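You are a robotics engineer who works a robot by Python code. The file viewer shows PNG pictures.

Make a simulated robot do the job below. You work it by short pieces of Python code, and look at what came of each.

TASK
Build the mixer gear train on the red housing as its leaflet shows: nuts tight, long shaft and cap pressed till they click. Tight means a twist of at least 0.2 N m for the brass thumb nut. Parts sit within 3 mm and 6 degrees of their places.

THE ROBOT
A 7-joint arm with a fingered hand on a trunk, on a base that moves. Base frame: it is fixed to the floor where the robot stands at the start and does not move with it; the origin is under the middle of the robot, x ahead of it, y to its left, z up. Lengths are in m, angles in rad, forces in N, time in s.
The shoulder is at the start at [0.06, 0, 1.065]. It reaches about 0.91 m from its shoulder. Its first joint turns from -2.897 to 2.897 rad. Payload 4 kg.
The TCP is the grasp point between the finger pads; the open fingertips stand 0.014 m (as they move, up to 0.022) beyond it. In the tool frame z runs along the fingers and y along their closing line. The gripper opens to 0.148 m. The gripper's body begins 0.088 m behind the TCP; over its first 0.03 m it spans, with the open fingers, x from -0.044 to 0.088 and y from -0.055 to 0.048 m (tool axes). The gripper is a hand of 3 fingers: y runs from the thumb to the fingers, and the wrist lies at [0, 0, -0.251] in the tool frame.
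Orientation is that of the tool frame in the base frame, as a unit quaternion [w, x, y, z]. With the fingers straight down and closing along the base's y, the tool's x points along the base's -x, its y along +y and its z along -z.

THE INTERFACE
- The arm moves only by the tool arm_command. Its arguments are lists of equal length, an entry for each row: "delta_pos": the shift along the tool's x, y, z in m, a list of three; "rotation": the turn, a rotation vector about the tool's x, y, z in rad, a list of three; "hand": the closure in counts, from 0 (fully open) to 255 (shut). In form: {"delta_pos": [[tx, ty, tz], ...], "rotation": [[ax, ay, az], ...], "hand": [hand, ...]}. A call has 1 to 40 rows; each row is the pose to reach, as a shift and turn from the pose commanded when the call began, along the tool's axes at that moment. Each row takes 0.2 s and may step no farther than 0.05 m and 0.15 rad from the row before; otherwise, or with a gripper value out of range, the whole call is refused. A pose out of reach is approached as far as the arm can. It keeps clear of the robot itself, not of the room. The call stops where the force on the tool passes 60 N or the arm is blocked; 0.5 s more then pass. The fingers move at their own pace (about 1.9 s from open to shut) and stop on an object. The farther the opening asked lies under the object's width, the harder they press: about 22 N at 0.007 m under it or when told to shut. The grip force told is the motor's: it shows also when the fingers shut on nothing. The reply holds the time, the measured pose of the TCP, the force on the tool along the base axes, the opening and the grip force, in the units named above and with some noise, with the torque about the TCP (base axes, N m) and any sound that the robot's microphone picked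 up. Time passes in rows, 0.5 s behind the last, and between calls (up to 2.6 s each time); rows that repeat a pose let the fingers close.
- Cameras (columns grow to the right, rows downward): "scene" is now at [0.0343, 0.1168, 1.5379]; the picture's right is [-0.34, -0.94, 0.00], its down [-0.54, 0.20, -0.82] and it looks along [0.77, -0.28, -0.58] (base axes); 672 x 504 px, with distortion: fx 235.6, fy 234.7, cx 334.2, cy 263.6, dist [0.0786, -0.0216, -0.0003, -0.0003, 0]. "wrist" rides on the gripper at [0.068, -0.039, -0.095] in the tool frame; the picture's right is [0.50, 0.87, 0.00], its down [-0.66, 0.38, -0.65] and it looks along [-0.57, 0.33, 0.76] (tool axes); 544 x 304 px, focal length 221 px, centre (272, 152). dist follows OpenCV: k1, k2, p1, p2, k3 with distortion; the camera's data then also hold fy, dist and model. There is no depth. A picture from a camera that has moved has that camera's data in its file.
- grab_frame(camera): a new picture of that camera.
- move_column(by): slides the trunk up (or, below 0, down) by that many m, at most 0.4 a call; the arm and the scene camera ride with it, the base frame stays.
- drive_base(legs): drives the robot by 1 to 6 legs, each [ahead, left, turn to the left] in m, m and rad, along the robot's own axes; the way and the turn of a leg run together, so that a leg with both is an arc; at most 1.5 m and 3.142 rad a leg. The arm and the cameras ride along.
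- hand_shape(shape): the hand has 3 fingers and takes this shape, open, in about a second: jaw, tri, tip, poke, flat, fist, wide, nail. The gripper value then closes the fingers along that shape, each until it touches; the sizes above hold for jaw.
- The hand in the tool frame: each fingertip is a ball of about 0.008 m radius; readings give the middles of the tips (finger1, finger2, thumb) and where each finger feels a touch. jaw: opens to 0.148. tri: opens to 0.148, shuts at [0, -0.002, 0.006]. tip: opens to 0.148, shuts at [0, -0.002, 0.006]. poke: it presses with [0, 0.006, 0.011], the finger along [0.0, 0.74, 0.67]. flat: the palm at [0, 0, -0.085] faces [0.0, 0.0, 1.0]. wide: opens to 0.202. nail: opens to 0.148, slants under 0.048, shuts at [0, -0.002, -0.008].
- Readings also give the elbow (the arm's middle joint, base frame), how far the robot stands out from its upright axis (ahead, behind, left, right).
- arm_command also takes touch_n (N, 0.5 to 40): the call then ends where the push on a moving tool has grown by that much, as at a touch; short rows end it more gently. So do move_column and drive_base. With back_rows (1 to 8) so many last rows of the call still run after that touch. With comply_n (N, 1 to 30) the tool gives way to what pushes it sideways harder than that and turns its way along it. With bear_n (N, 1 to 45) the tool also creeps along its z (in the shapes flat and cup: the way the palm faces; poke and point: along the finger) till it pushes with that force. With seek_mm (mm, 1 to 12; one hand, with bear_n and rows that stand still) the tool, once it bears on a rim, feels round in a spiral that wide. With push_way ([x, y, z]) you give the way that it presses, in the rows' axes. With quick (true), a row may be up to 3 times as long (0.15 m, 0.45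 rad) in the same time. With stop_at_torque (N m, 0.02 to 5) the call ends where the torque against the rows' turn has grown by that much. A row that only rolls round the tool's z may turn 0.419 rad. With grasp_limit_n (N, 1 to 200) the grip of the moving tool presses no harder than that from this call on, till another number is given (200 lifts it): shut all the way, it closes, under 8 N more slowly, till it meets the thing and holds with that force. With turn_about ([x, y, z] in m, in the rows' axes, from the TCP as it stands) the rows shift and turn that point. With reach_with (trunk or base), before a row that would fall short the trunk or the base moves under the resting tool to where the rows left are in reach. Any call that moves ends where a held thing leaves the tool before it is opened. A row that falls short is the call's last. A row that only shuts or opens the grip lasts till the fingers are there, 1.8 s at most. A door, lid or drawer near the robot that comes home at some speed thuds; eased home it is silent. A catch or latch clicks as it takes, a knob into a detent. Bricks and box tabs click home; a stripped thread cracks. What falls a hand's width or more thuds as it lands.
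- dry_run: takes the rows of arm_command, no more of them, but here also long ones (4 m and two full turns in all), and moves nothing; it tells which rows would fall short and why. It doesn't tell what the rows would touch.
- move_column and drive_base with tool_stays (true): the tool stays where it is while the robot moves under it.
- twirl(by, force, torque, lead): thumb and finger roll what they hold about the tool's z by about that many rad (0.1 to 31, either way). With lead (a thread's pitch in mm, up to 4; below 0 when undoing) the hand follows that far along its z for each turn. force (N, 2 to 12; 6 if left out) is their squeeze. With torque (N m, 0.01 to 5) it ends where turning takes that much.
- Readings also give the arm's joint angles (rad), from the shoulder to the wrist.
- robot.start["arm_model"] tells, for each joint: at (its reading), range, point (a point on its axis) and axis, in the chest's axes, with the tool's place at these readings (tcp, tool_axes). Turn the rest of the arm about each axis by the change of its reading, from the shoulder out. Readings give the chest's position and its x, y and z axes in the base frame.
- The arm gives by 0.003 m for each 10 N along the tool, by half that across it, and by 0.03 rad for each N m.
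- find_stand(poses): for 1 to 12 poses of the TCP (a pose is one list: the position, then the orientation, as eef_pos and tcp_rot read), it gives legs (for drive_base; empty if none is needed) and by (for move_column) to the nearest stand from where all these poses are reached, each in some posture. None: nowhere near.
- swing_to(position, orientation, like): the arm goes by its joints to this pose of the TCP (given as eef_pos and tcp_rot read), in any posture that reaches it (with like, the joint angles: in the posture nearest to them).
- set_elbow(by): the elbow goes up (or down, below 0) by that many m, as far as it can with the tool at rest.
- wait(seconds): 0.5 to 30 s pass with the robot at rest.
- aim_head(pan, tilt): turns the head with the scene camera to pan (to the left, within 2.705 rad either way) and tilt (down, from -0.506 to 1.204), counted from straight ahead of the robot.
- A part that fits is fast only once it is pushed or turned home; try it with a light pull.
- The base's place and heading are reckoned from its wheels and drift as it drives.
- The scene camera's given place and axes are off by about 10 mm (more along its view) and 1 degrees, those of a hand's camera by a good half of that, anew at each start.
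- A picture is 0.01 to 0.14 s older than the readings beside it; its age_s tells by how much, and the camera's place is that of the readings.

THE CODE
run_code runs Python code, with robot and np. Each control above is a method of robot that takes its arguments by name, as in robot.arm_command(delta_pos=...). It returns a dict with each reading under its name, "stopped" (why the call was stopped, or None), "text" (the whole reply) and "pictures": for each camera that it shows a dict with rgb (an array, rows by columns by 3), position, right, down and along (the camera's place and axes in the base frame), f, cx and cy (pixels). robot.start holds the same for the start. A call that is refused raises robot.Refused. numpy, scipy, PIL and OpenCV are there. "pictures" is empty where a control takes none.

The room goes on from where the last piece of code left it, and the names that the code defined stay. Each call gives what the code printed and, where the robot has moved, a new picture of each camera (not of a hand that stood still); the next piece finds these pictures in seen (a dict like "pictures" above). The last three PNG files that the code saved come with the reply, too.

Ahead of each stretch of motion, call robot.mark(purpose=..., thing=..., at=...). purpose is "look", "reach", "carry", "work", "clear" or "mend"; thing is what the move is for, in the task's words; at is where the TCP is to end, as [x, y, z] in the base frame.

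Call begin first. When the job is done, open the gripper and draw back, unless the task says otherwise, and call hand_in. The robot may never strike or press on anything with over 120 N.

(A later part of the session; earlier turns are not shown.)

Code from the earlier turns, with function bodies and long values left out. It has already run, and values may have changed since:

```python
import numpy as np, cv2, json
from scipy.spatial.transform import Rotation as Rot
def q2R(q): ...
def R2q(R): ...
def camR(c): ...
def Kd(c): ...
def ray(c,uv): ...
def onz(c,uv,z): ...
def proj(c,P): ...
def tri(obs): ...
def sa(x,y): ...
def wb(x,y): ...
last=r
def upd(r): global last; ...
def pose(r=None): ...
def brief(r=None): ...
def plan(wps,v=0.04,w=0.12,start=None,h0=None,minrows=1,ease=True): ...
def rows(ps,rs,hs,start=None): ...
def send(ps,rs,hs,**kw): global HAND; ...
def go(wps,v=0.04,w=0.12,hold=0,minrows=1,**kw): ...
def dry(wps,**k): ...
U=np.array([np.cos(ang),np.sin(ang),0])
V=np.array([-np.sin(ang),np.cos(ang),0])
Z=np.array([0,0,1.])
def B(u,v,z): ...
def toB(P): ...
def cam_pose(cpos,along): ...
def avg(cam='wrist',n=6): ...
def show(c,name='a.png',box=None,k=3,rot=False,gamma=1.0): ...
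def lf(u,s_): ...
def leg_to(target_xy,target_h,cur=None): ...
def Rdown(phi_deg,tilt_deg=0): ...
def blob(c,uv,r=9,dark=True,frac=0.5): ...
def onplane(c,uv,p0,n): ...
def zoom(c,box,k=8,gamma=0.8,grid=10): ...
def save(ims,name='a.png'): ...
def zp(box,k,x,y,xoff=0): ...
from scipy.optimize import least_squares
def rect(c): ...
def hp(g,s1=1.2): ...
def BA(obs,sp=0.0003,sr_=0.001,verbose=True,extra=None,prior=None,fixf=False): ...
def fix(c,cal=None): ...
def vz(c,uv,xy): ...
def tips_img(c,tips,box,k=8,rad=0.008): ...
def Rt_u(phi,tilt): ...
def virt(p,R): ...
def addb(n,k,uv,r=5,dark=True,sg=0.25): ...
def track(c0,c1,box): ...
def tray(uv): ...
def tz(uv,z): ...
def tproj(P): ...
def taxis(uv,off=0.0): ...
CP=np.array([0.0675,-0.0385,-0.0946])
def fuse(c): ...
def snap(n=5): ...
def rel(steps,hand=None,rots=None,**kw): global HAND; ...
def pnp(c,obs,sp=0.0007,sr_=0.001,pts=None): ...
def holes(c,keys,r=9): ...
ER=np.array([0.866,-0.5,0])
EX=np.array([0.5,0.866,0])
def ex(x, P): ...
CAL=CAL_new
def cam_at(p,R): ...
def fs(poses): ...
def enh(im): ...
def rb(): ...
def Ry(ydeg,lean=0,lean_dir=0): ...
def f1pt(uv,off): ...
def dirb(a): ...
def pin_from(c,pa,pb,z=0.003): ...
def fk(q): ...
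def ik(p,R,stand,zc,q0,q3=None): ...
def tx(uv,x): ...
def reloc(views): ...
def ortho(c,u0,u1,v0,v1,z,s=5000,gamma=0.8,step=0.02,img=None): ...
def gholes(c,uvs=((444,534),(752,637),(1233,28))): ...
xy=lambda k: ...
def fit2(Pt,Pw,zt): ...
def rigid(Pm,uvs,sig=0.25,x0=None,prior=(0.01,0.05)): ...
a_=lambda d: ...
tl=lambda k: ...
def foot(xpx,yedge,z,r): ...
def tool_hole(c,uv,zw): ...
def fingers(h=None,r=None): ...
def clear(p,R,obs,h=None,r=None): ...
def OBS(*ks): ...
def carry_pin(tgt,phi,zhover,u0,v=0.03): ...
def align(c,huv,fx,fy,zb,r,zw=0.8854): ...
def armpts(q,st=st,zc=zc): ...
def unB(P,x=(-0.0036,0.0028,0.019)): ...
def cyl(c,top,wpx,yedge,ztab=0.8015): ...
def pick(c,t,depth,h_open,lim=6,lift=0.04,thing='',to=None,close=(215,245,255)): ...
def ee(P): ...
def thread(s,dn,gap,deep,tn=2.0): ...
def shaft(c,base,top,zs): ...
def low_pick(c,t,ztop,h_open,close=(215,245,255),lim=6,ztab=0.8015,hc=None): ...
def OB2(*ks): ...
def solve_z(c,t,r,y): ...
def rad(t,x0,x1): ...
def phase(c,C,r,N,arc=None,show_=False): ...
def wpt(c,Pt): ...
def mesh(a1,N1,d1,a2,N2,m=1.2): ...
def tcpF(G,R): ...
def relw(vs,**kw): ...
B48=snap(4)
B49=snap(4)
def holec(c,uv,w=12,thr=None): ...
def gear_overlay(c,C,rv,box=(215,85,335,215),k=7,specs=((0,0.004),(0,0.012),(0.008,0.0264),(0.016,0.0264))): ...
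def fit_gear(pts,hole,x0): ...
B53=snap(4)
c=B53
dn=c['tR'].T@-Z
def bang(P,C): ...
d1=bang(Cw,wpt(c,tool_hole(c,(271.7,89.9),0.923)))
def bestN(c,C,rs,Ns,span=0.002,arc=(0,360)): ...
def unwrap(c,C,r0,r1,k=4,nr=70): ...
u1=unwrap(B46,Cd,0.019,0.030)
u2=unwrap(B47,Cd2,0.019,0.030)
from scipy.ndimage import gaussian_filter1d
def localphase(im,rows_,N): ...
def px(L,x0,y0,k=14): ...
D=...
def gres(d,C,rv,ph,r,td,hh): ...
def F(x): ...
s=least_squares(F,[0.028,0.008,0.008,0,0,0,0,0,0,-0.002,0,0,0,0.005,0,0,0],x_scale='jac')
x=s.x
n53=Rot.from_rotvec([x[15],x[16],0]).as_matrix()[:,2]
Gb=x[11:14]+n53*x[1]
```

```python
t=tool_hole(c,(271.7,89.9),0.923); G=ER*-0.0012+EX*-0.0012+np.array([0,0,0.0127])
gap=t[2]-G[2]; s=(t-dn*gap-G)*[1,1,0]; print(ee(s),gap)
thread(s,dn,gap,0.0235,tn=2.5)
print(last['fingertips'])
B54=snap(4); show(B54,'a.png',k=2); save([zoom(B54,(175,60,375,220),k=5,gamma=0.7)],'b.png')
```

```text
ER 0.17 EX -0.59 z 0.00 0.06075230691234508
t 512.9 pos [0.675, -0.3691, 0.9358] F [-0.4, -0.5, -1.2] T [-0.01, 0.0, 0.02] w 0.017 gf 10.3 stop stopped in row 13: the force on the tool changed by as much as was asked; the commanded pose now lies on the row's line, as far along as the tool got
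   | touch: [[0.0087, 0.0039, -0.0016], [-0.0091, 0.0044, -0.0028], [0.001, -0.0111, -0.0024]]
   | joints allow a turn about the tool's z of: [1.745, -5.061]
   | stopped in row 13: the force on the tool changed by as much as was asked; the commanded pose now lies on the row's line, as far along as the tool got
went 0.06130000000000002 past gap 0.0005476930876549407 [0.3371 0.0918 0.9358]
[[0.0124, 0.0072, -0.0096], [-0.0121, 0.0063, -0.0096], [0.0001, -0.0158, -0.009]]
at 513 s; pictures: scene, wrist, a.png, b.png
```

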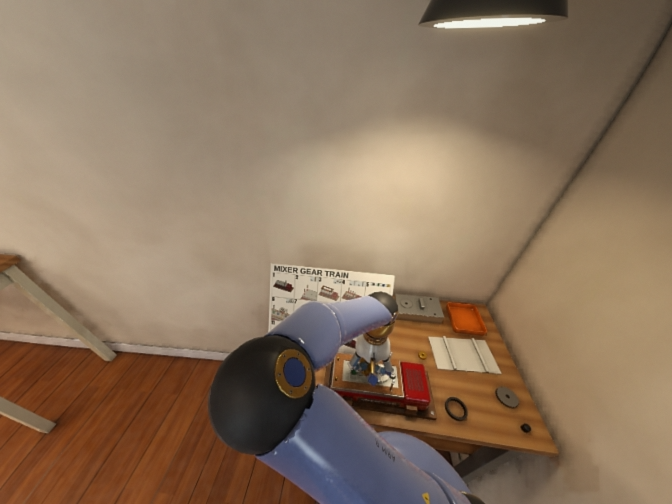

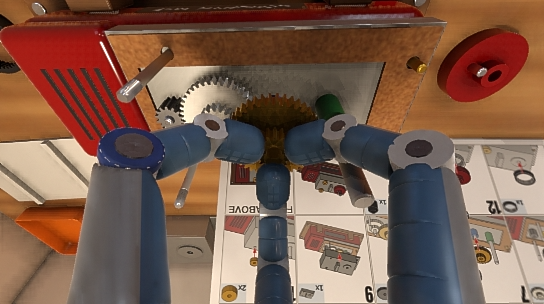

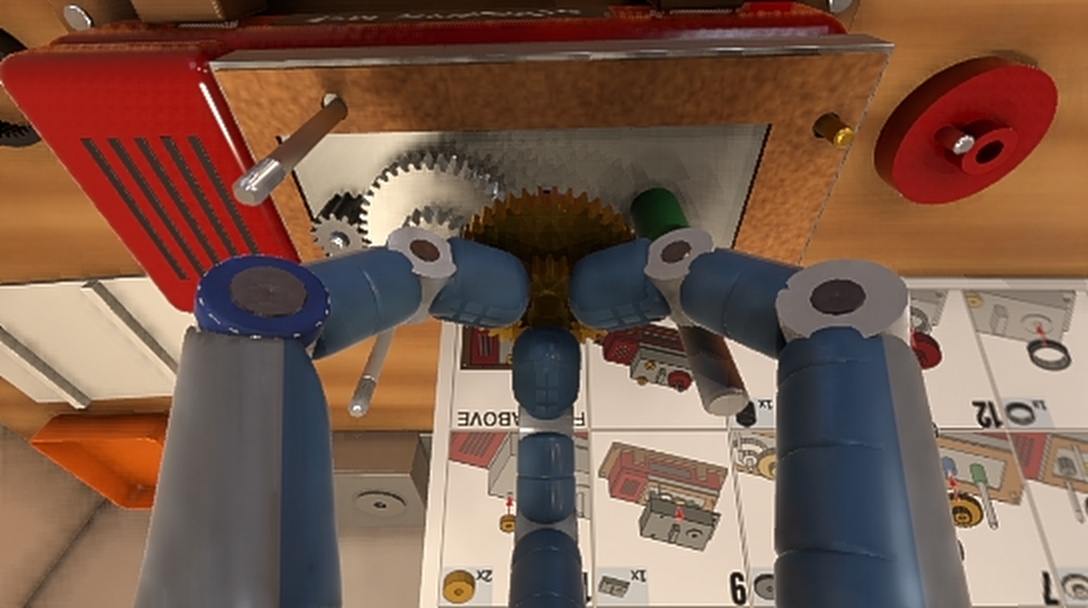

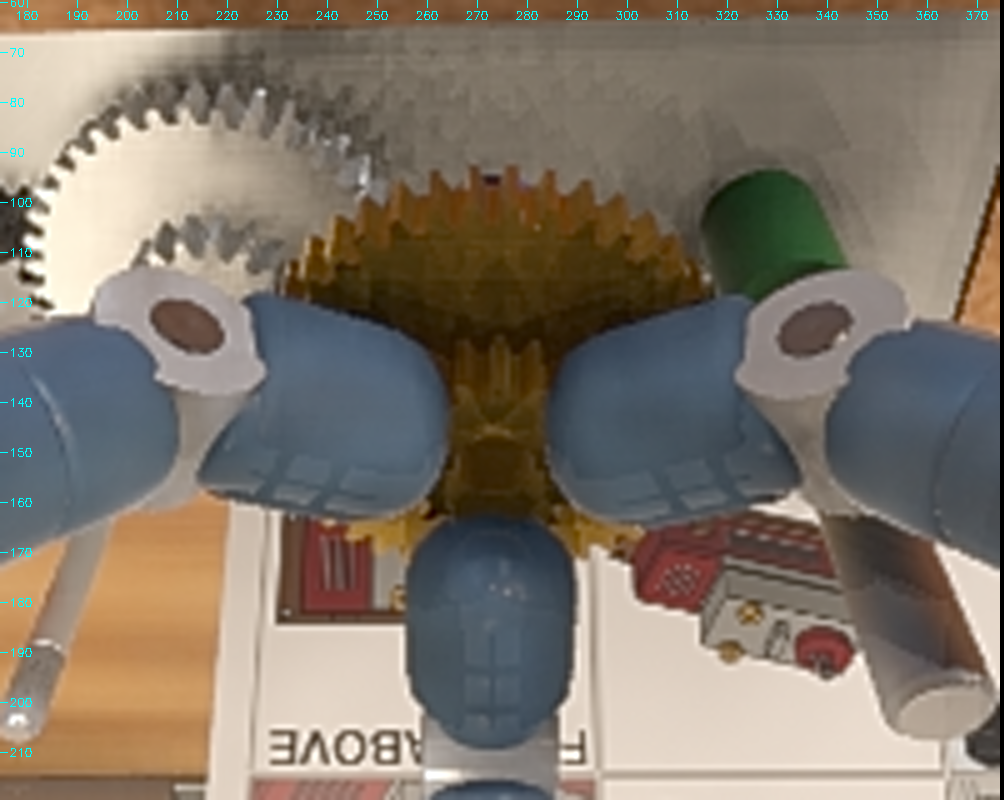

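```python
save([zoom(B53,(180,45,340,110),k=8,gamma=0.8)],'a.png'); save([zoom(B54,(155,70,355,135),k=7,gamma=0.8)],'b.png')
save([zoom(B54,(240,85,310,180),k=10,gamma=0.6)],'c.png')
print(toB(B54['tp']),B54['tR'].T@-Z, ee((wpt(B53,t)-B54['tp'])@B54['tR']))
```

```text
[0.3375 0.0921 0.935 ] [ 0.0005 -0.0045  1.    ] ER -0.51 EX -0.64 z 12.00
at 513 s; pictures: a.png, b.png, c.png
```

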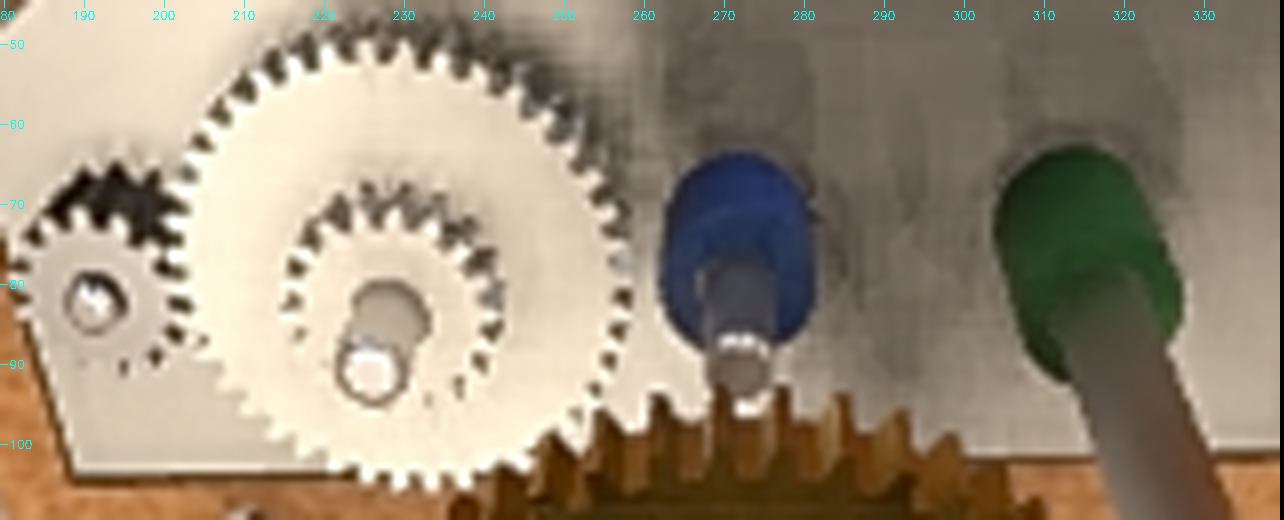

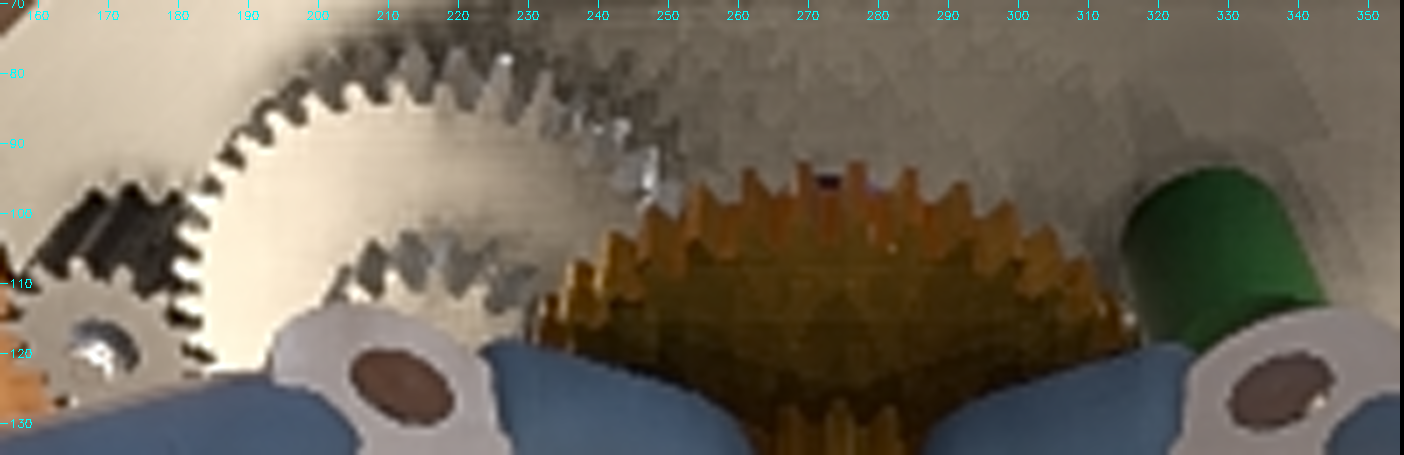

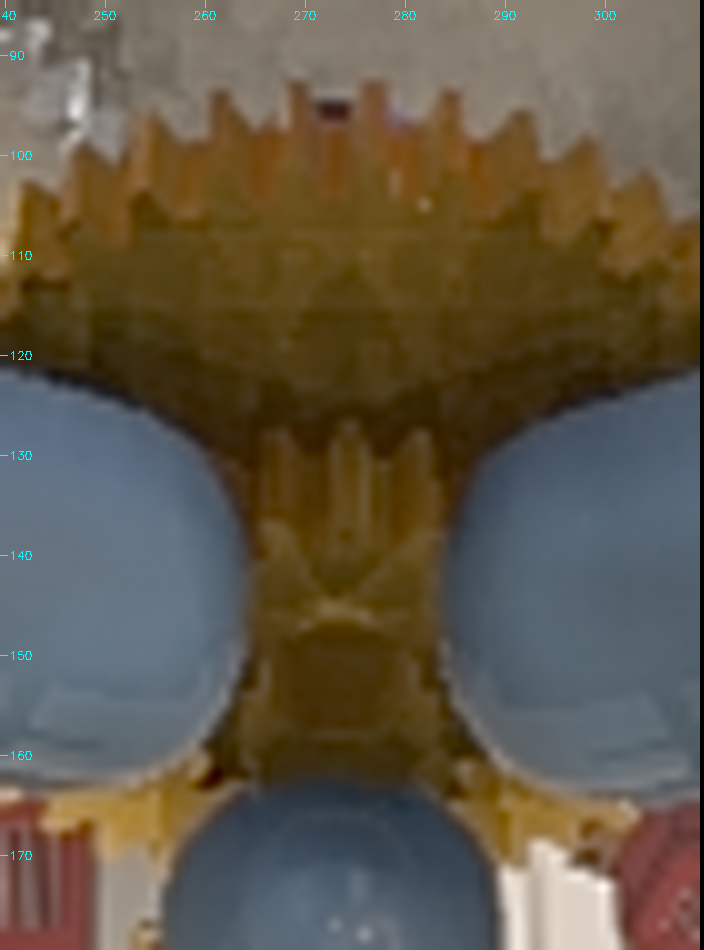

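```python
prs=[('blue',(271.8,63.4),(272.8,94.3),0.8854),('green',(313.8,62.6),(328.0,93.4),0.8854),('pinion',(191.2,82.2),(169.0,119.8),0.9035),('hubtooth',(228.5,71.0),(216.7,107.6),0.9105),('hubtooth2',(224.0,71.0),(211.3,107.8),0.9105)]
ds=[]
for n,a,b,z in prs:
    Pa=onz(fix(B53),a,z);Pb=onz(fix(B54),b,z);d=(Pb-Pa)@B54['tR'];print(n,toB(Pa),ee(d));ds.append(d)
# the shaft's axis from the blue spacer's near foot
for cc,uv in ((B53,(271.8,63.4)),(B54,(272.8,94.3))):
    f=tool_hole(cc,uv,0.8854); print('foot',ee(f))
print('long top',ee(tool_hole(B54,(362.3,201),0.9732)),toB(onz(fix(B54),(362.3,201),0.9732)))
```

```text
blue [0.338  0.0845 0.8854] ER -0.63 EX -0.45 z 0.00
green [0.2993 0.0835 0.8854] ER -0.69 EX 0.19 z 0.00
pinion [0.4098 0.0951 0.9035] ER -0.16 EX 0.71 z 0.00
hubtooth [0.374  0.0821 0.9105] ER 0.46 EX 0.70 z 0.00
hubtooth2 [0.3777 0.0822 0.9105] ER 0.33 EX 1.08 z 0.00
foot ER 7.40 EX -1.88 z 111.03
foot ER 7.12 EX -1.16 z 49.58
long top ER 1.07 EX 37.37 z -38.07 [0.3002 0.091  0.9732]
at 513 s; pictures: none, as the robot has not moved
```

```python
dn=B54['tR'].T@-Z; s=EX*0.0007+ER*0.0003; z0=pose()[0][2]
rel([s*0.6-dn*0.0004,s]+[s+dn*d for d in (0.0008,0.0018,0.003,0.005,0.008,0.011,0.014,0.017,0.020,0.023)],touch_n=3)
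print(z0-pose()[0][2],toB(pose()[0]),last['fingertips'])
B55=snap(4); save([zoom(B55,(175,60,375,220),k=5,gamma=0.7)],'b.png')
```

```text
t 514.4 pos [0.6746, -0.3695, 0.9359] F [-0.4, -1.5, -0.2] T [-0.01, 0.01, -0.01] w 0.0167 gf 9.8 stop stopped in row 5: the force on the tool changed by as much as was asked; the commanded pose now lies on the row's line, as far along as the tool got
   | touch: [[0.0091, 0.0042, -0.0032], [-0.008, 0.005, -0.0023], [0.0009, -0.0101, -0.0021]]
   | joints allow a turn about the tool's z of: [1.745, -5.061]
   | stopped in row 5: the force on the tool changed by as much as was asked; the commanded pose now lies on the row's line, as far along as the tool got
-9.999999999998899e-05 [0.3369 0.0912 0.9359] [[0.0124, 0.0072, -0.0096], [-0.0121, 0.0063, -0.0096], [-0.0005, -0.0146, -0.009]]
at 514 s; pictures: scene, wrist, b.png
```

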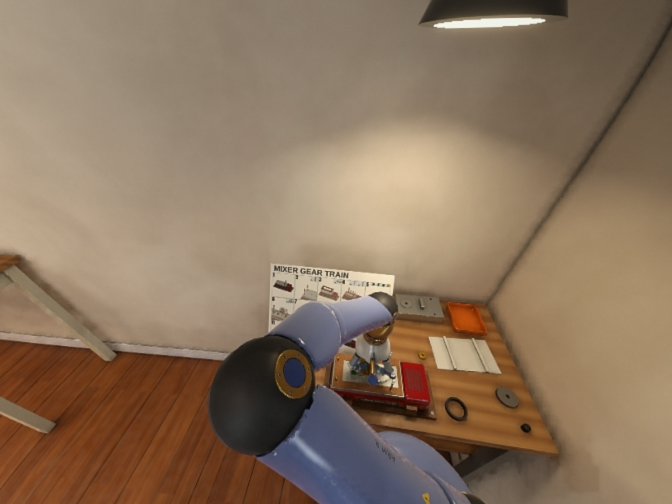

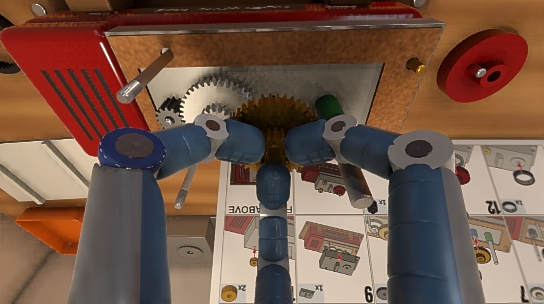

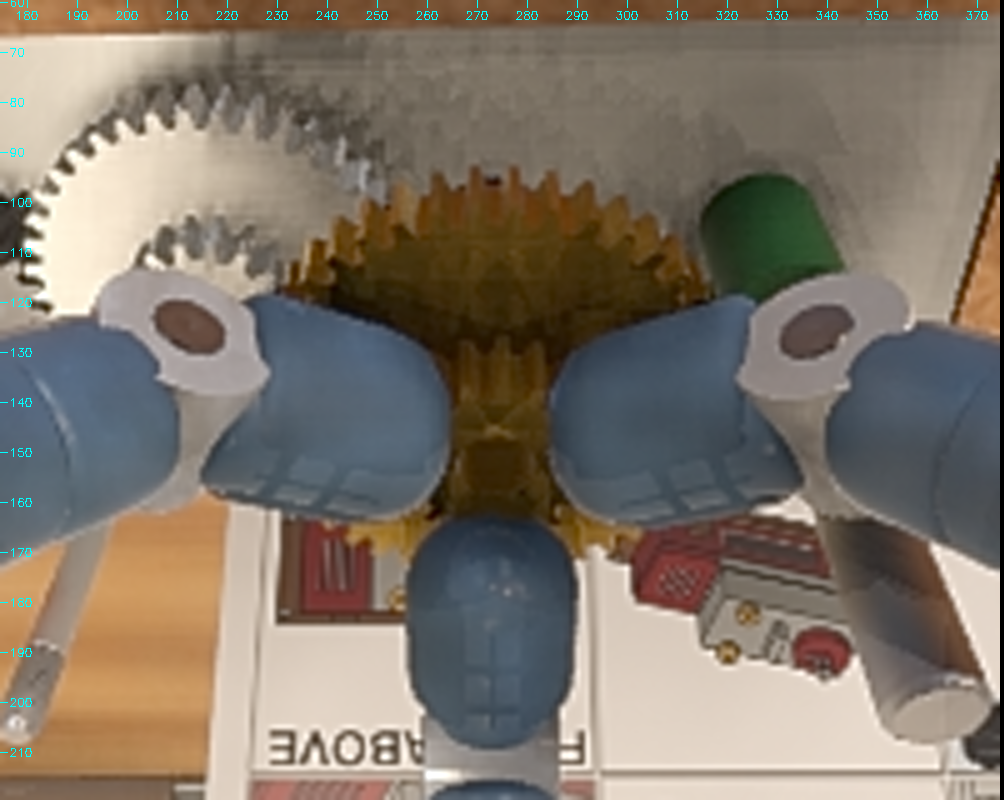

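```python
upd(robot.wait(seconds=1.5)); brief()
m=np.array(last['mean force']); print(m@U,m@V,m[2],toB(pose()[0]))
B55=snap(5)
save([zoom(B54,(240,85,310,180),k=8,gamma=0.6),zoom(B55,(240,85,310,180),k=8,gamma=0.6)],'c.png')
print(toB(B55['tp']),ee((wpt(B53,t)-B55['tp'])@B55['tR']))
```

```text
t 515.9 pos [0.6746, -0.3695, 0.9358] F [-0.2, -0.5, -1.2] T [0.0, 0.01, -0.03] w 0.0166 gf 9.7 stop None
   | mean force: [-0.13, 0.02, -1.0]
   | touch: [[0.0086, 0.0037, -0.0034], [-0.009, 0.0037, -0.0021], [0.0001, -0.0096, -0.0021]]
-0.12607788872364503 -0.03747487124711944 -1.0 [0.3369 0.0912 0.9358]
[0.3372 0.0916 0.935 ] ER -1.02 EX -0.90 z 12.00
at 516 s; pictures: scene, wrist, c.png
```

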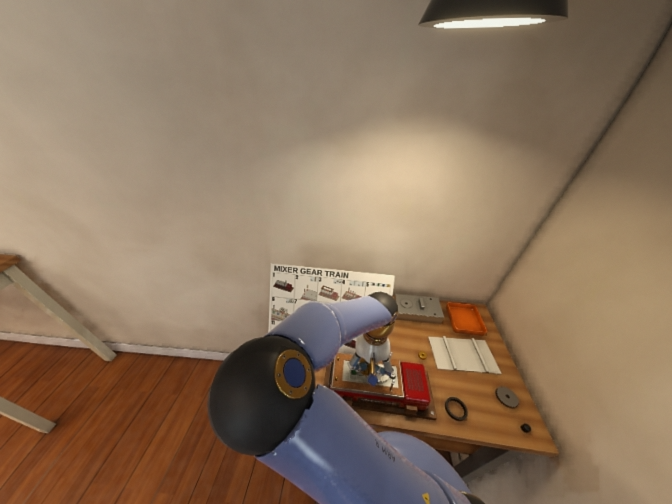

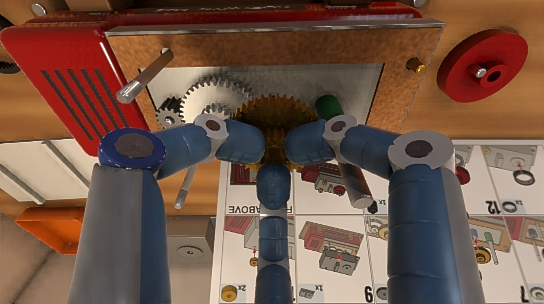

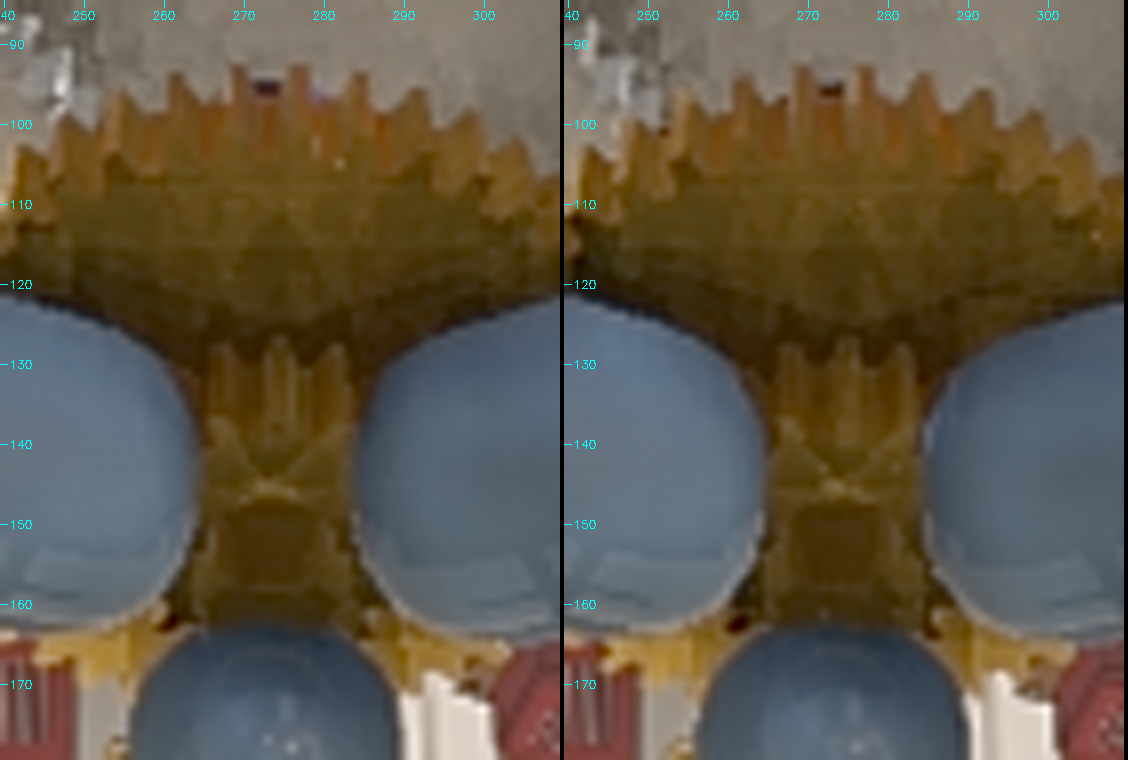

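```python
robot.mark(purpose='work',thing='brass gear',at=list(map(float,B(0.338,0.093,0.915))))
z0=pose()[0][2]
rel([[0,0,0]]*3,bear_n=4,seek_mm=2)
print(z0-pose()[0][2],toB(pose()[0]),last['fingertips'])
B56=snap(4); save([zoom(B56,(175,60,375,220),k=5,gamma=0.7)],'b.png')
```

```text
t 531.1 pos [0.6765, -0.3685, 0.9141] F [0.0, 0.8, -1.6] T [-0.01, 0.01, 0.03] w 0.017 gf 10.3 stop stopped in row 3: it sank and bears again, or is held from two sides; the commanded pose is now the measured one
   | mean force: [-0.01, -0.01, -0.14]
   | touch: [[0.009, 0.0032, -0.0032], [-0.0092, 0.005, -0.0015], [0.0006, -0.0091, -0.0017]]
   | joints allow a turn about the tool's z of: [1.745, -5.061]
   | the tool went since the first touch: [0.0018, 0.0013, -0.021]
   | stopped in row 3: it sank and bears again, or is held from two sides; the commanded pose is now the measured one
0.02169999999999994 [0.3382 0.093  0.9141] [[0.0132, 0.0076, -0.0096], [-0.0128, 0.0085, -0.0094], [-0.0005, -0.0146, -0.009]]
at 531 s; pictures: scene, wrist, b.png
```

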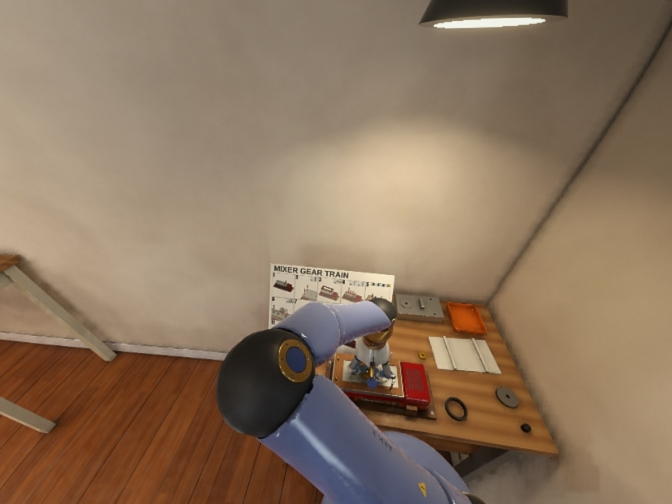

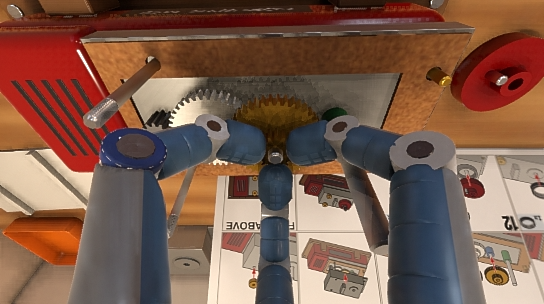

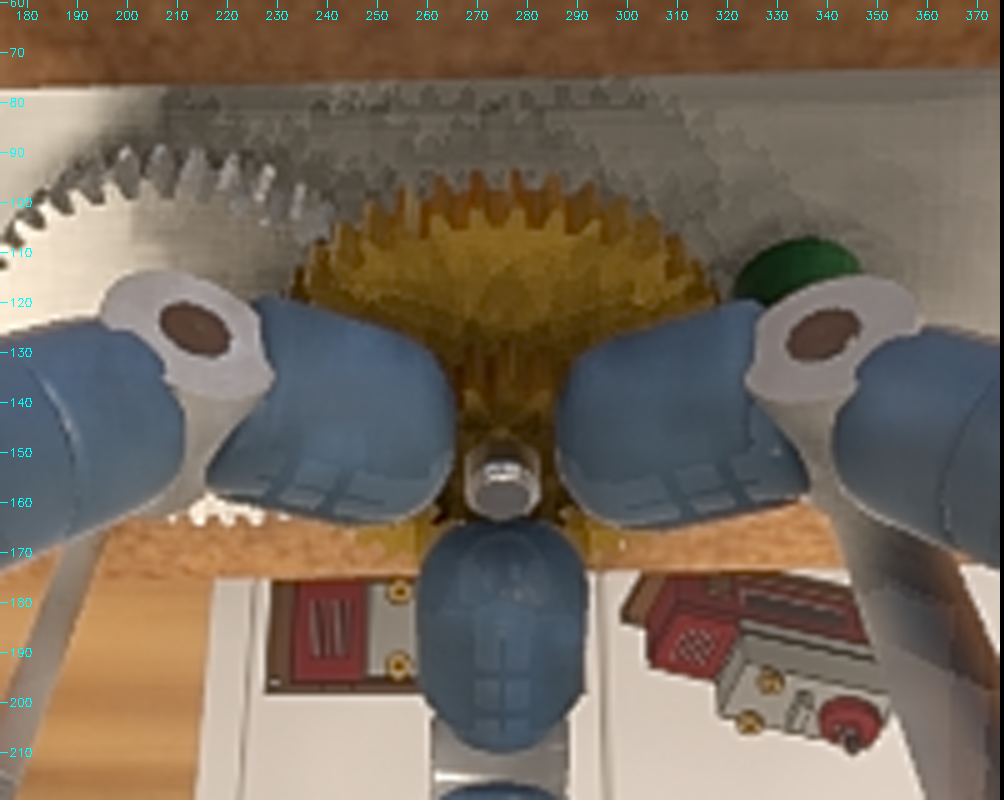

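```python
print('shaft top seen',ee(tool_hole(B56,(275.0,158.0),0.923)),toB(B56['tp']),toB(onz(fix(B56),(275.0,158.0),0.923)))
p0,R0=pose(); R60=Rdown(60)
G0=B(0.762,0.130,0.875)
wp=[(p0+Z*0.012,R0,205),(p0+Z*0.045,R0,205),(B(0.41,0.098,0.985),Rdown(86),200),(B(0.62,0.118,0.95),Rdown(70),175),(G0,R60,158)]
r=dry(wp,v=0.045)
robot.mark(purpose='clear',thing='brass gear',at=list(map(float,p0+Z*0.045)))
rel([[0,0,0]]*2,hand=[215,205],grasp_limit_n=10)
B57=snap(3); save([zoom(B57,(175,60,375,220),k=5,gamma=0.7)],'b.png')
```

```text
shaft top seen ER -0.52 EX -0.09 z -9.24 [0.3383 0.0933 0.9138] [0.3385 0.0938 0.923 ]
every row is in reach
fingertips at the last pose, as now bent (base frame): [[1.062, -0.509, 0.885], [1.088, -0.507, 0.884], [1.077, -0.531, 0.884]]
t 532.5 pos [0.6764, -0.3684, 0.9139] F [-0.4, 0.2, 0.3] T [0.01, -0.01, -0.01] w 0.028 gf 0.1 stop None
   | mean force: [-0.3, -0.26, 0.05]
   | joints allow a turn about the tool's z of: [1.745, -5.061]
at 533 s; pictures: scene, wrist, b.png
```

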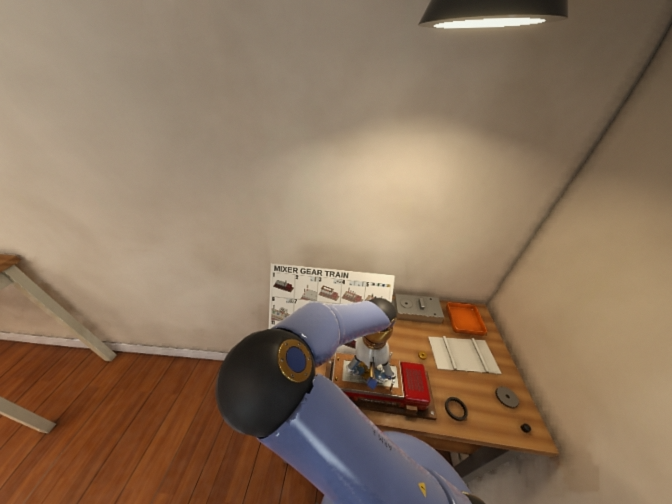

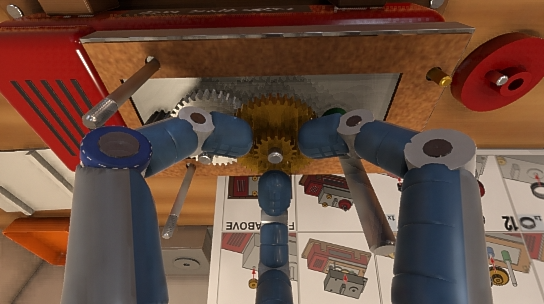

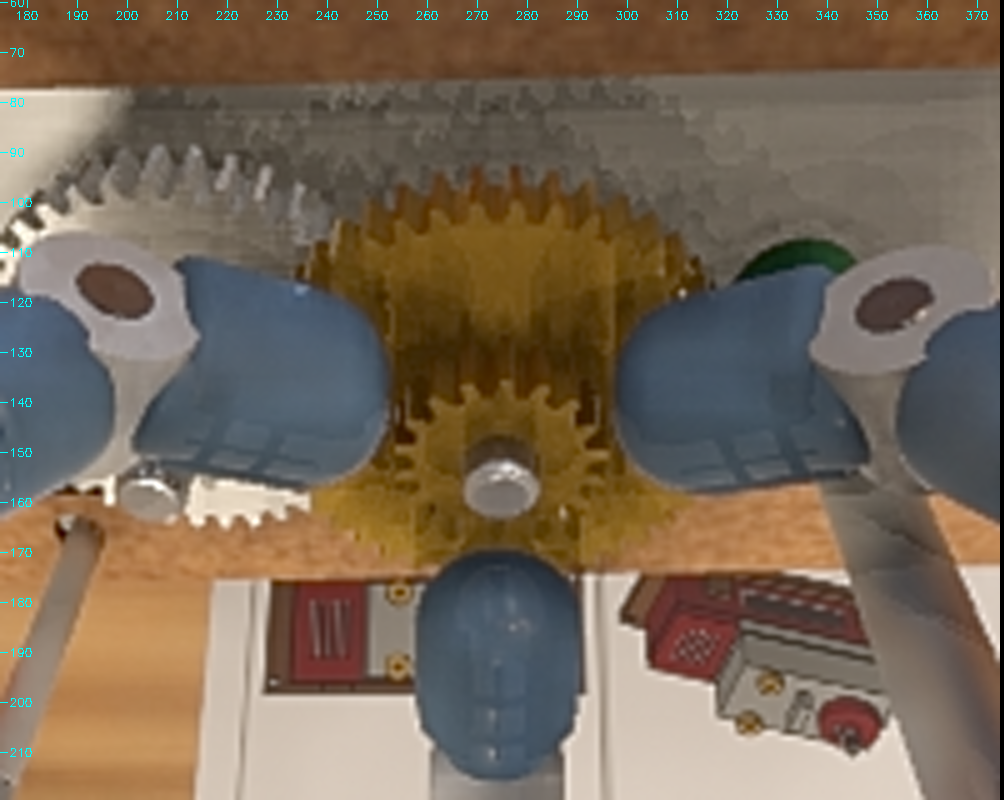

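```python
robot.mark(purpose='reach',thing='grey gear',at=list(map(float,B(0.762,0.130,0.802))))
p0,R0=pose()
wp=[(p0+Z*0.045,R0,205),(B(0.41,0.098,0.985),Rdown(86),200),(B(0.62,0.118,0.95),Rdown(70),175),(G0,R60,158)]
go(wp,v=0.045)
print(toB(pose()[0]),last['joint angles'],toB(last['elbow']),last['fingertips'])
G1=snap(5); show(G1,'a.png',k=2)
```

```text
t 535.7 pos [1.0749, -0.516, 0.8749] F [-0.2, 0.6, 0.6] T [0.04, 0.01, -0.01] w 0.0556 gf 0.0 stop None
   | joints allow a turn about the tool's z of: [1.92, -4.538]
[0.7614 0.1299 0.8749] [-0.021, 1.051, -1.087, 1.796, -2.046, -1.044, 1.107] [0.4755 0.081  1.2757] [[0.031, 0.0181, -0.0027], [-0.0319, 0.0179, -0.0035], [-0.0008, -0.0363, -0.0027]]
at 536 s; pictures: scene, wrist, a.png
```

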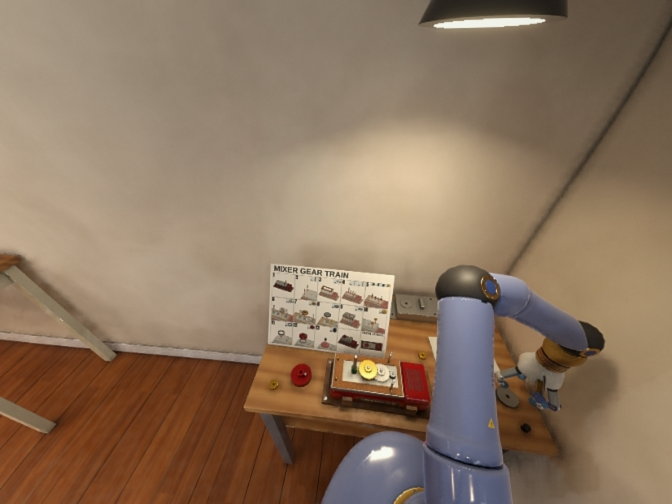

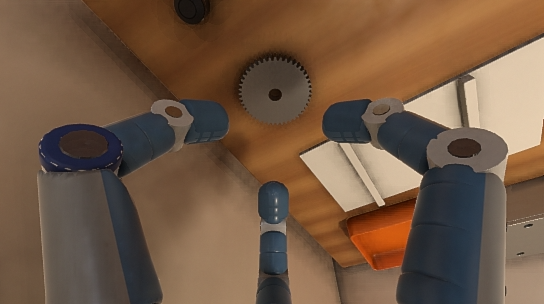

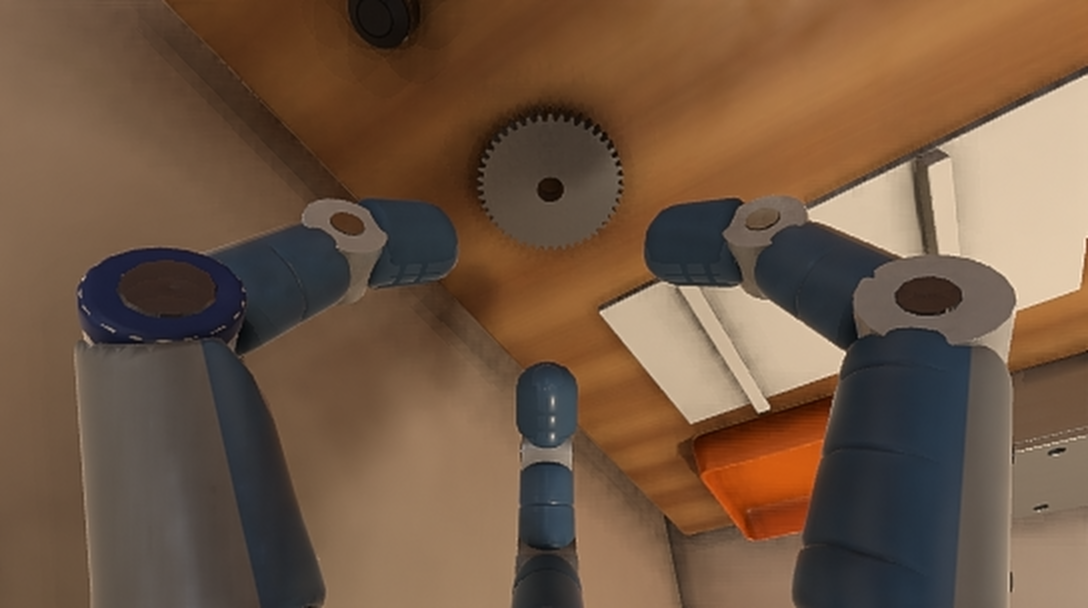

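```python
save([zoom(G1,(228,42,322,132),k=10,gamma=0.65)],'a.png')
h=holec(G1,(275,94),w=10); print(h)
for z in (0.8085,0.8104):
    P=onz(fix(G1),h[:2],z); print(toB(P),ee(tool_hole(G1,h[:2],z)))
Cg=onz(fix(G1),h[:2],0.8095)
ug=unwrap(G1,Cg,0.022,0.034); save(ug,'b.png')
for N in (44,45,46,47): print(N,localphase(ug,(18,34),N)[0])
```

```text
[274.73  94.24  13.38  12.38]
[0.762  0.1315 0.8085] ER -1.29 EX 0.54 z 66.62
[0.7616 0.1307 0.8104] ER -0.34 EX 0.50 z 64.72
44 [-0.22 -0.23 -0.17 -0.03  0.07  0.12  0.21  0.22  0.26  0.43  0.46  0.46  0.4   0.39  0.46  0.54  0.6   0.6   0.6   0.67  0.71  0.73  0.75  0.79]
45 [-0.2  -0.28 -0.25 -0.15 -0.11 -0.09 -0.04 -0.07 -0.06  0.05  0.04 -0.   -0.1  -0.15 -0.12 -0.07 -0.07 -0.11 -0.15 -0.12 -0.12 -0.15 -0.16 -0.17]
46 [-0.19 -0.33 -0.33 -0.26 -0.29 -0.3  -0.29 -0.37 -0.39 -0.33 -0.38 -0.46 -0.61 -0.69 -0.7  -0.69 -0.73 -0.82 -0.89 -0.91 -0.96 -1.02 -1.08 -1.12]
47 [-0.17 -0.38 -0.41 -0.38 -0.47 -0.51 -0.54 -0.66 -0.73 -0.71 -0.8  -0.92 -1.11 -1.24 -1.28 -1.31 -1.4  -1.53 -1.64 -1.7  -1.79 -1.9  -2.   -2.07]
at 536 s; pictures: a.png, b.png
```

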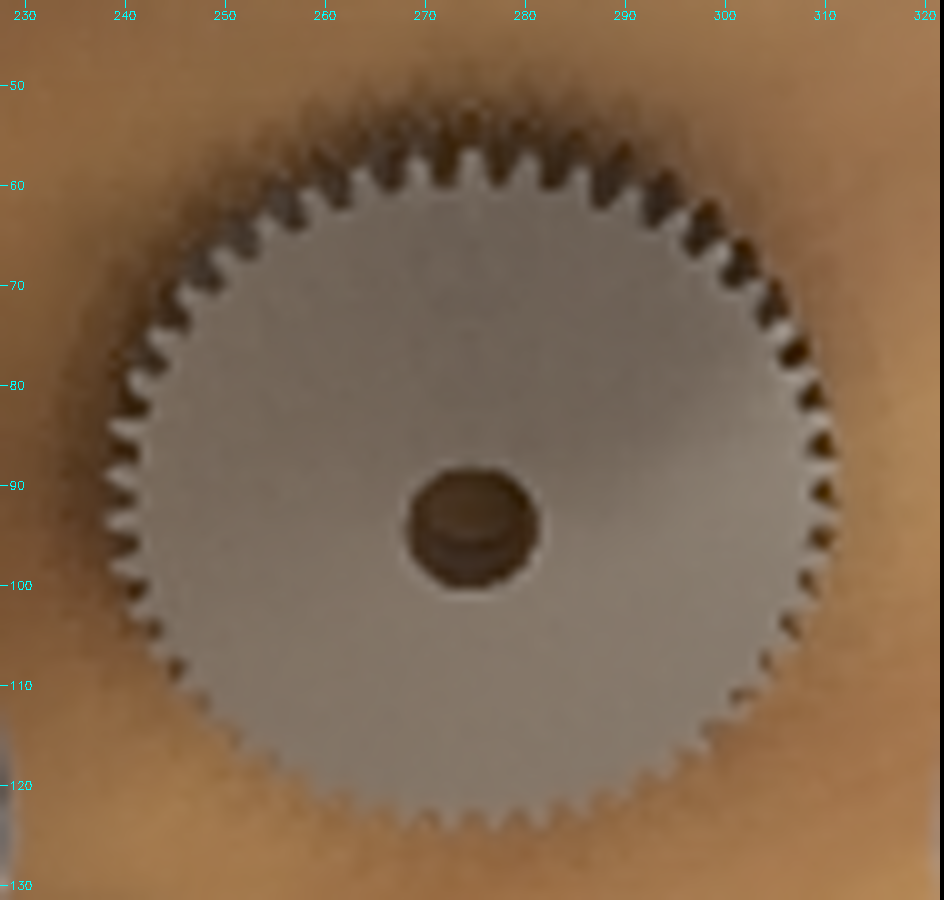

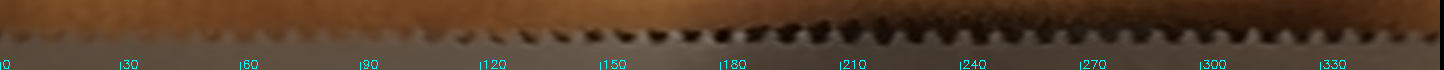

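```python
a=onz(fix(G1),(274.7,100.4),0.8085); 
for z in (0.7985,0.8005,0.8025): print(z,np.linalg.norm((onz(fix(G1),(274.7,95.4),z)-a)[:2]))
dn=G1['tR'].T@-Z; t=tool_hole(G1,h[:2],0.8085)
s=t-dn*0.020-(ER*-0.0002); 
rel([s*k for k in (0.2,0.55,0.85,1)])
G2=snap(5); save([zoom(G2,(205,65,345,185),k=7,gamma=0.65)],'a.png')
h2=holec(G2,(275,126),w=12); print(h2,ee(tool_hole(G2,h2[:2],0.8085)),toB(onz(fix(G2),h2[:2],0.8085)))
P,e=tri([(fix(G1),h[:2]),(fix(G2),h2[:2])]);print(toB(P),e)
```

```text
0.7985 0.0006239654044032533
0.8005 0.0004051499492249991
0.8025 0.0013989727795511964
t 536.9 pos [1.0756, -0.5154, 0.8267] F [-0.3, 0.1, 0.4] T [0.0, -0.02, 0.02] w 0.0557 gf 0.1 stop None
   | joints allow a turn about the tool's z of: [1.92, -4.538]
[275.82 126.67  16.88  14.12] ER 0.36 EX 0.72 z 18.90 [0.7618 0.1305 0.8085]
[0.7633 0.1337 0.8033] [0.0001, 0.0001]
at 537 s; pictures: scene, wrist, a.png
```

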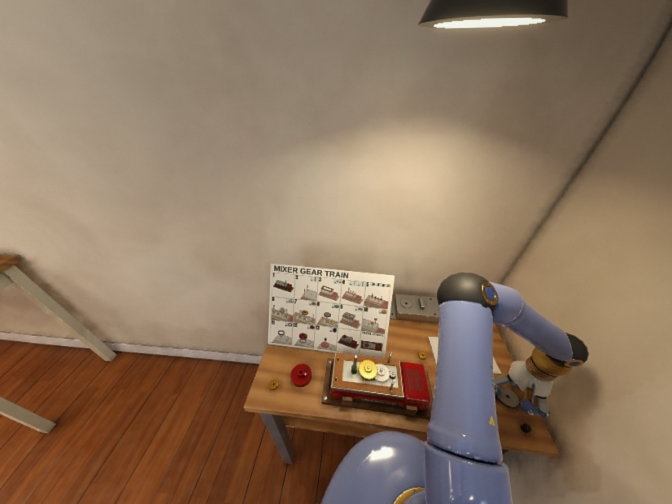

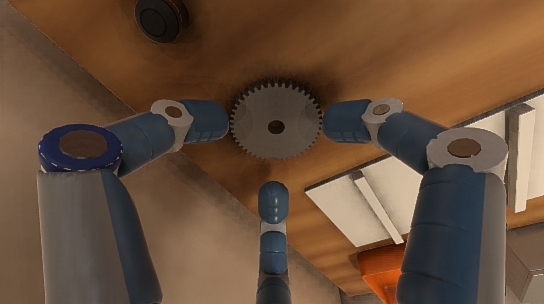

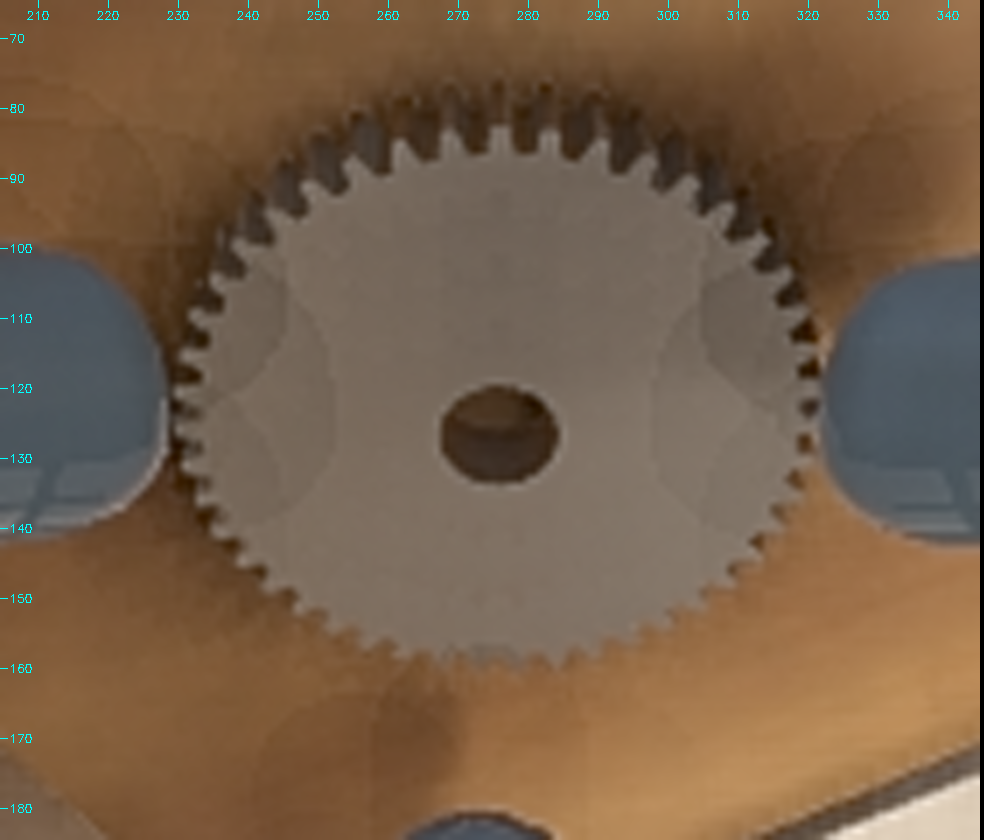

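```python
pts=[(276.0,82.4),(268.6,83.0),(283.6,82.7),(229.3,119.0),(229.5,124.5),(321.8,118.6),(321.3,124.3),(275.3,160.3),(231.5,108.5),(319.5,108.0)]
for zt in (0.017,0.019,0.021,0.023):
    P=np.array([tz(uv,zt) for uv in pts]); so=least_squares(lambda x:np.linalg.norm(P[:,:2]-x[:2],axis=1)-x[2],[0,0,0.029]); 
    print(zt,ee(np.r_[so.x[:2],zt]),round(so.x[2]*1e3,2),np.round(so.fun*1e3,1),ee(tz(h2[:2],zt)))
```

```text
0.017 ER 1.74 EX 0.39 z 17.00 28.44 [ 0.  -0.1  0.1 -0.1 -0.2 -0.  -0.2  0.2  0.2  0.1] ER 1.67 EX 0.66 z 17.00
0.019 ER 0.37 EX 0.44 z 19.00 28.95 [ 0.  -0.1  0.1 -0.1 -0.2 -0.  -0.3  0.2  0.2  0.1] ER 0.29 EX 0.72 z 19.00
0.021 ER -1.01 EX 0.50 z 21.00 29.45 [ 0.  -0.1  0.1 -0.1 -0.2 -0.  -0.3  0.2  0.2  0.1] ER -1.08 EX 0.78 z 21.00
0.023 ER -2.38 EX 0.55 z 23.00 29.95 [ 0.  -0.1  0.1 -0.1 -0.2 -0.  -0.3  0.2  0.2  0.1] ER -2.46 EX 0.83 z 23.00
at 537 s; pictures: none, as the robot has not moved
```

```python
dn=G2['tR'].T@-Z; s=ER*0.0005+EX*0.0006
rel([s*0.7+dn*0.004]+[s+dn*d for d in (0.009,0.014,0.018,0.020,0.0215,0.023,0.0245,0.026,0.0275)],touch_n=3.5)
print(toB(pose()[0]),last['fingertips'])
G3=snap(4); save([zoom(G3,(195,80,355,220),k=6,gamma=0.65)],'a.png')
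```

```text
t 539.2 pos [1.0756, -0.5145, 0.8049] F [0.2, 0.1, 1.5] T [-0.04, 0.01, -0.02] w 0.0556 gf 0.0 stop stopped in row 9: the force on the tool changed by as much as was asked; the commanded pose now lies on the row's line, as far along as the tool got
   | touch: [-, -, [0.0, -0.0343, 0.0059]]
   | joints allow a turn about the tool's z of: [1.92, -4.538]
   | stopped in row 9: the force on the tool changed by as much as was asked; the commanded pose now lies on the row's line, as far along as the tool got
[0.7614 0.1315 0.8049] [[0.031, 0.0181, -0.0027], [-0.0319, 0.0179, -0.0035], [-0.0008, -0.0363, -0.0027]]
at 539 s; pictures: scene, wrist, a.png
```

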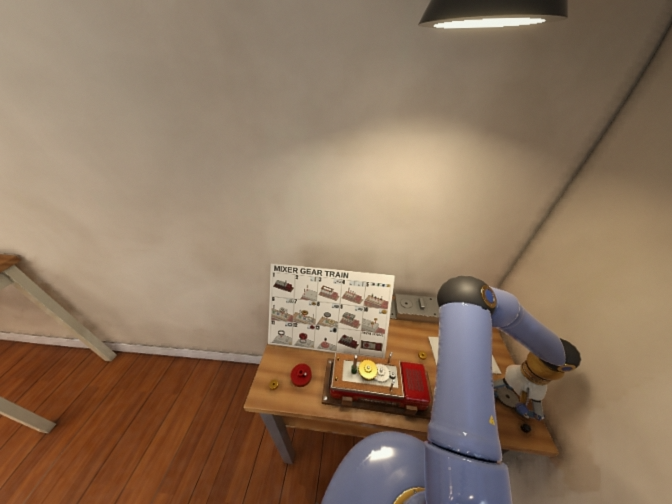

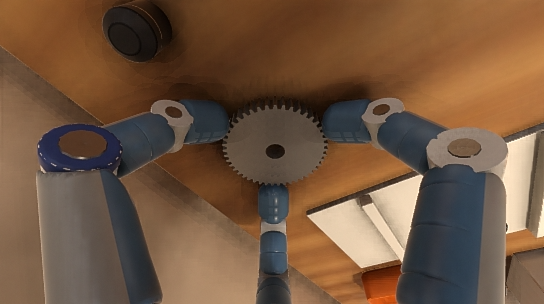

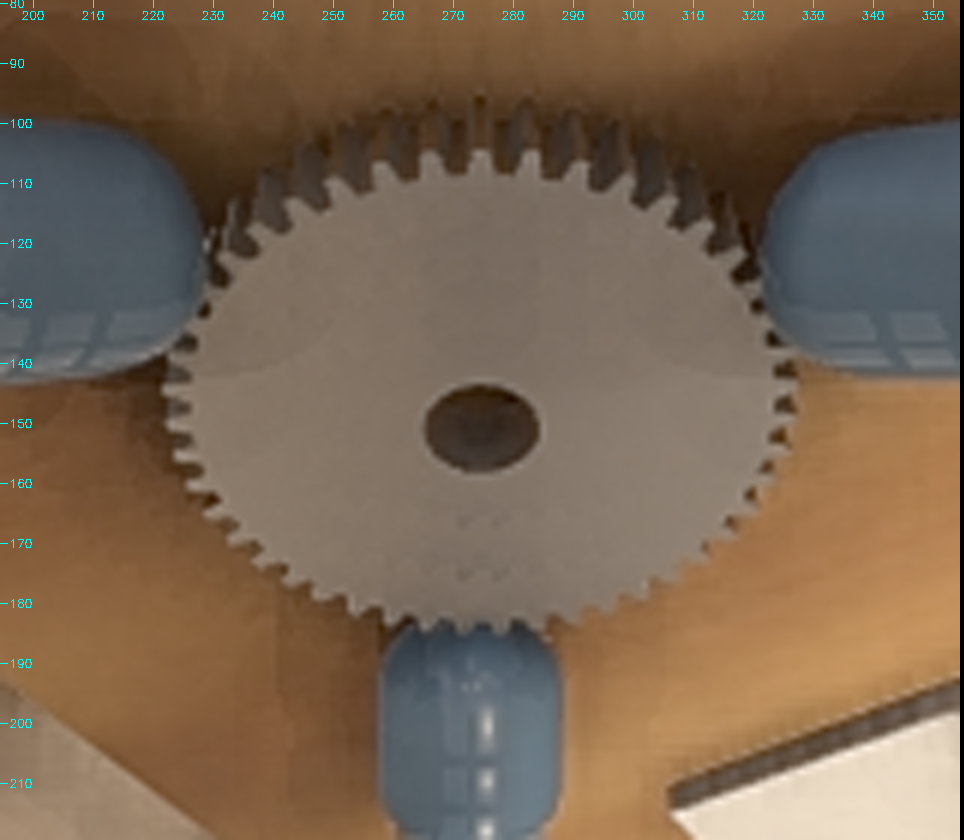

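```python
rel([[0,0,0]]*6,hand=[158,158,168,168,168,168],bear_n=6,grasp_limit_n=10)
print(toB(pose()[0]),last['fingertips'])
G4=snap(3)
save([zoom(G4,(195,80,355,220),k=6,gamma=0.65)],'a.png')
```

```text
t 541.6 pos [1.0757, -0.5148, 0.8033] F [-0.3, 0.1, 5.5] T [-0.01, 0.05, -0.02] w 0.052 gf 5.0 stop None
   | mean force: [-0.28, 0.1, 4.18]
   | touch: [[0.0236, 0.0125, -0.0018], [-0.0231, 0.013, -0.0055], [-0.0001, -0.0283, -0.0022]]
   | joints allow a turn about the tool's z of: [1.92, -4.538]
[0.7616 0.1313 0.8033] [[0.0284, 0.0161, -0.0049], [-0.0279, 0.0161, -0.0049], [-0.0002, -0.0335, -0.0049]]
at 542 s; pictures: scene, wrist, a.png
```

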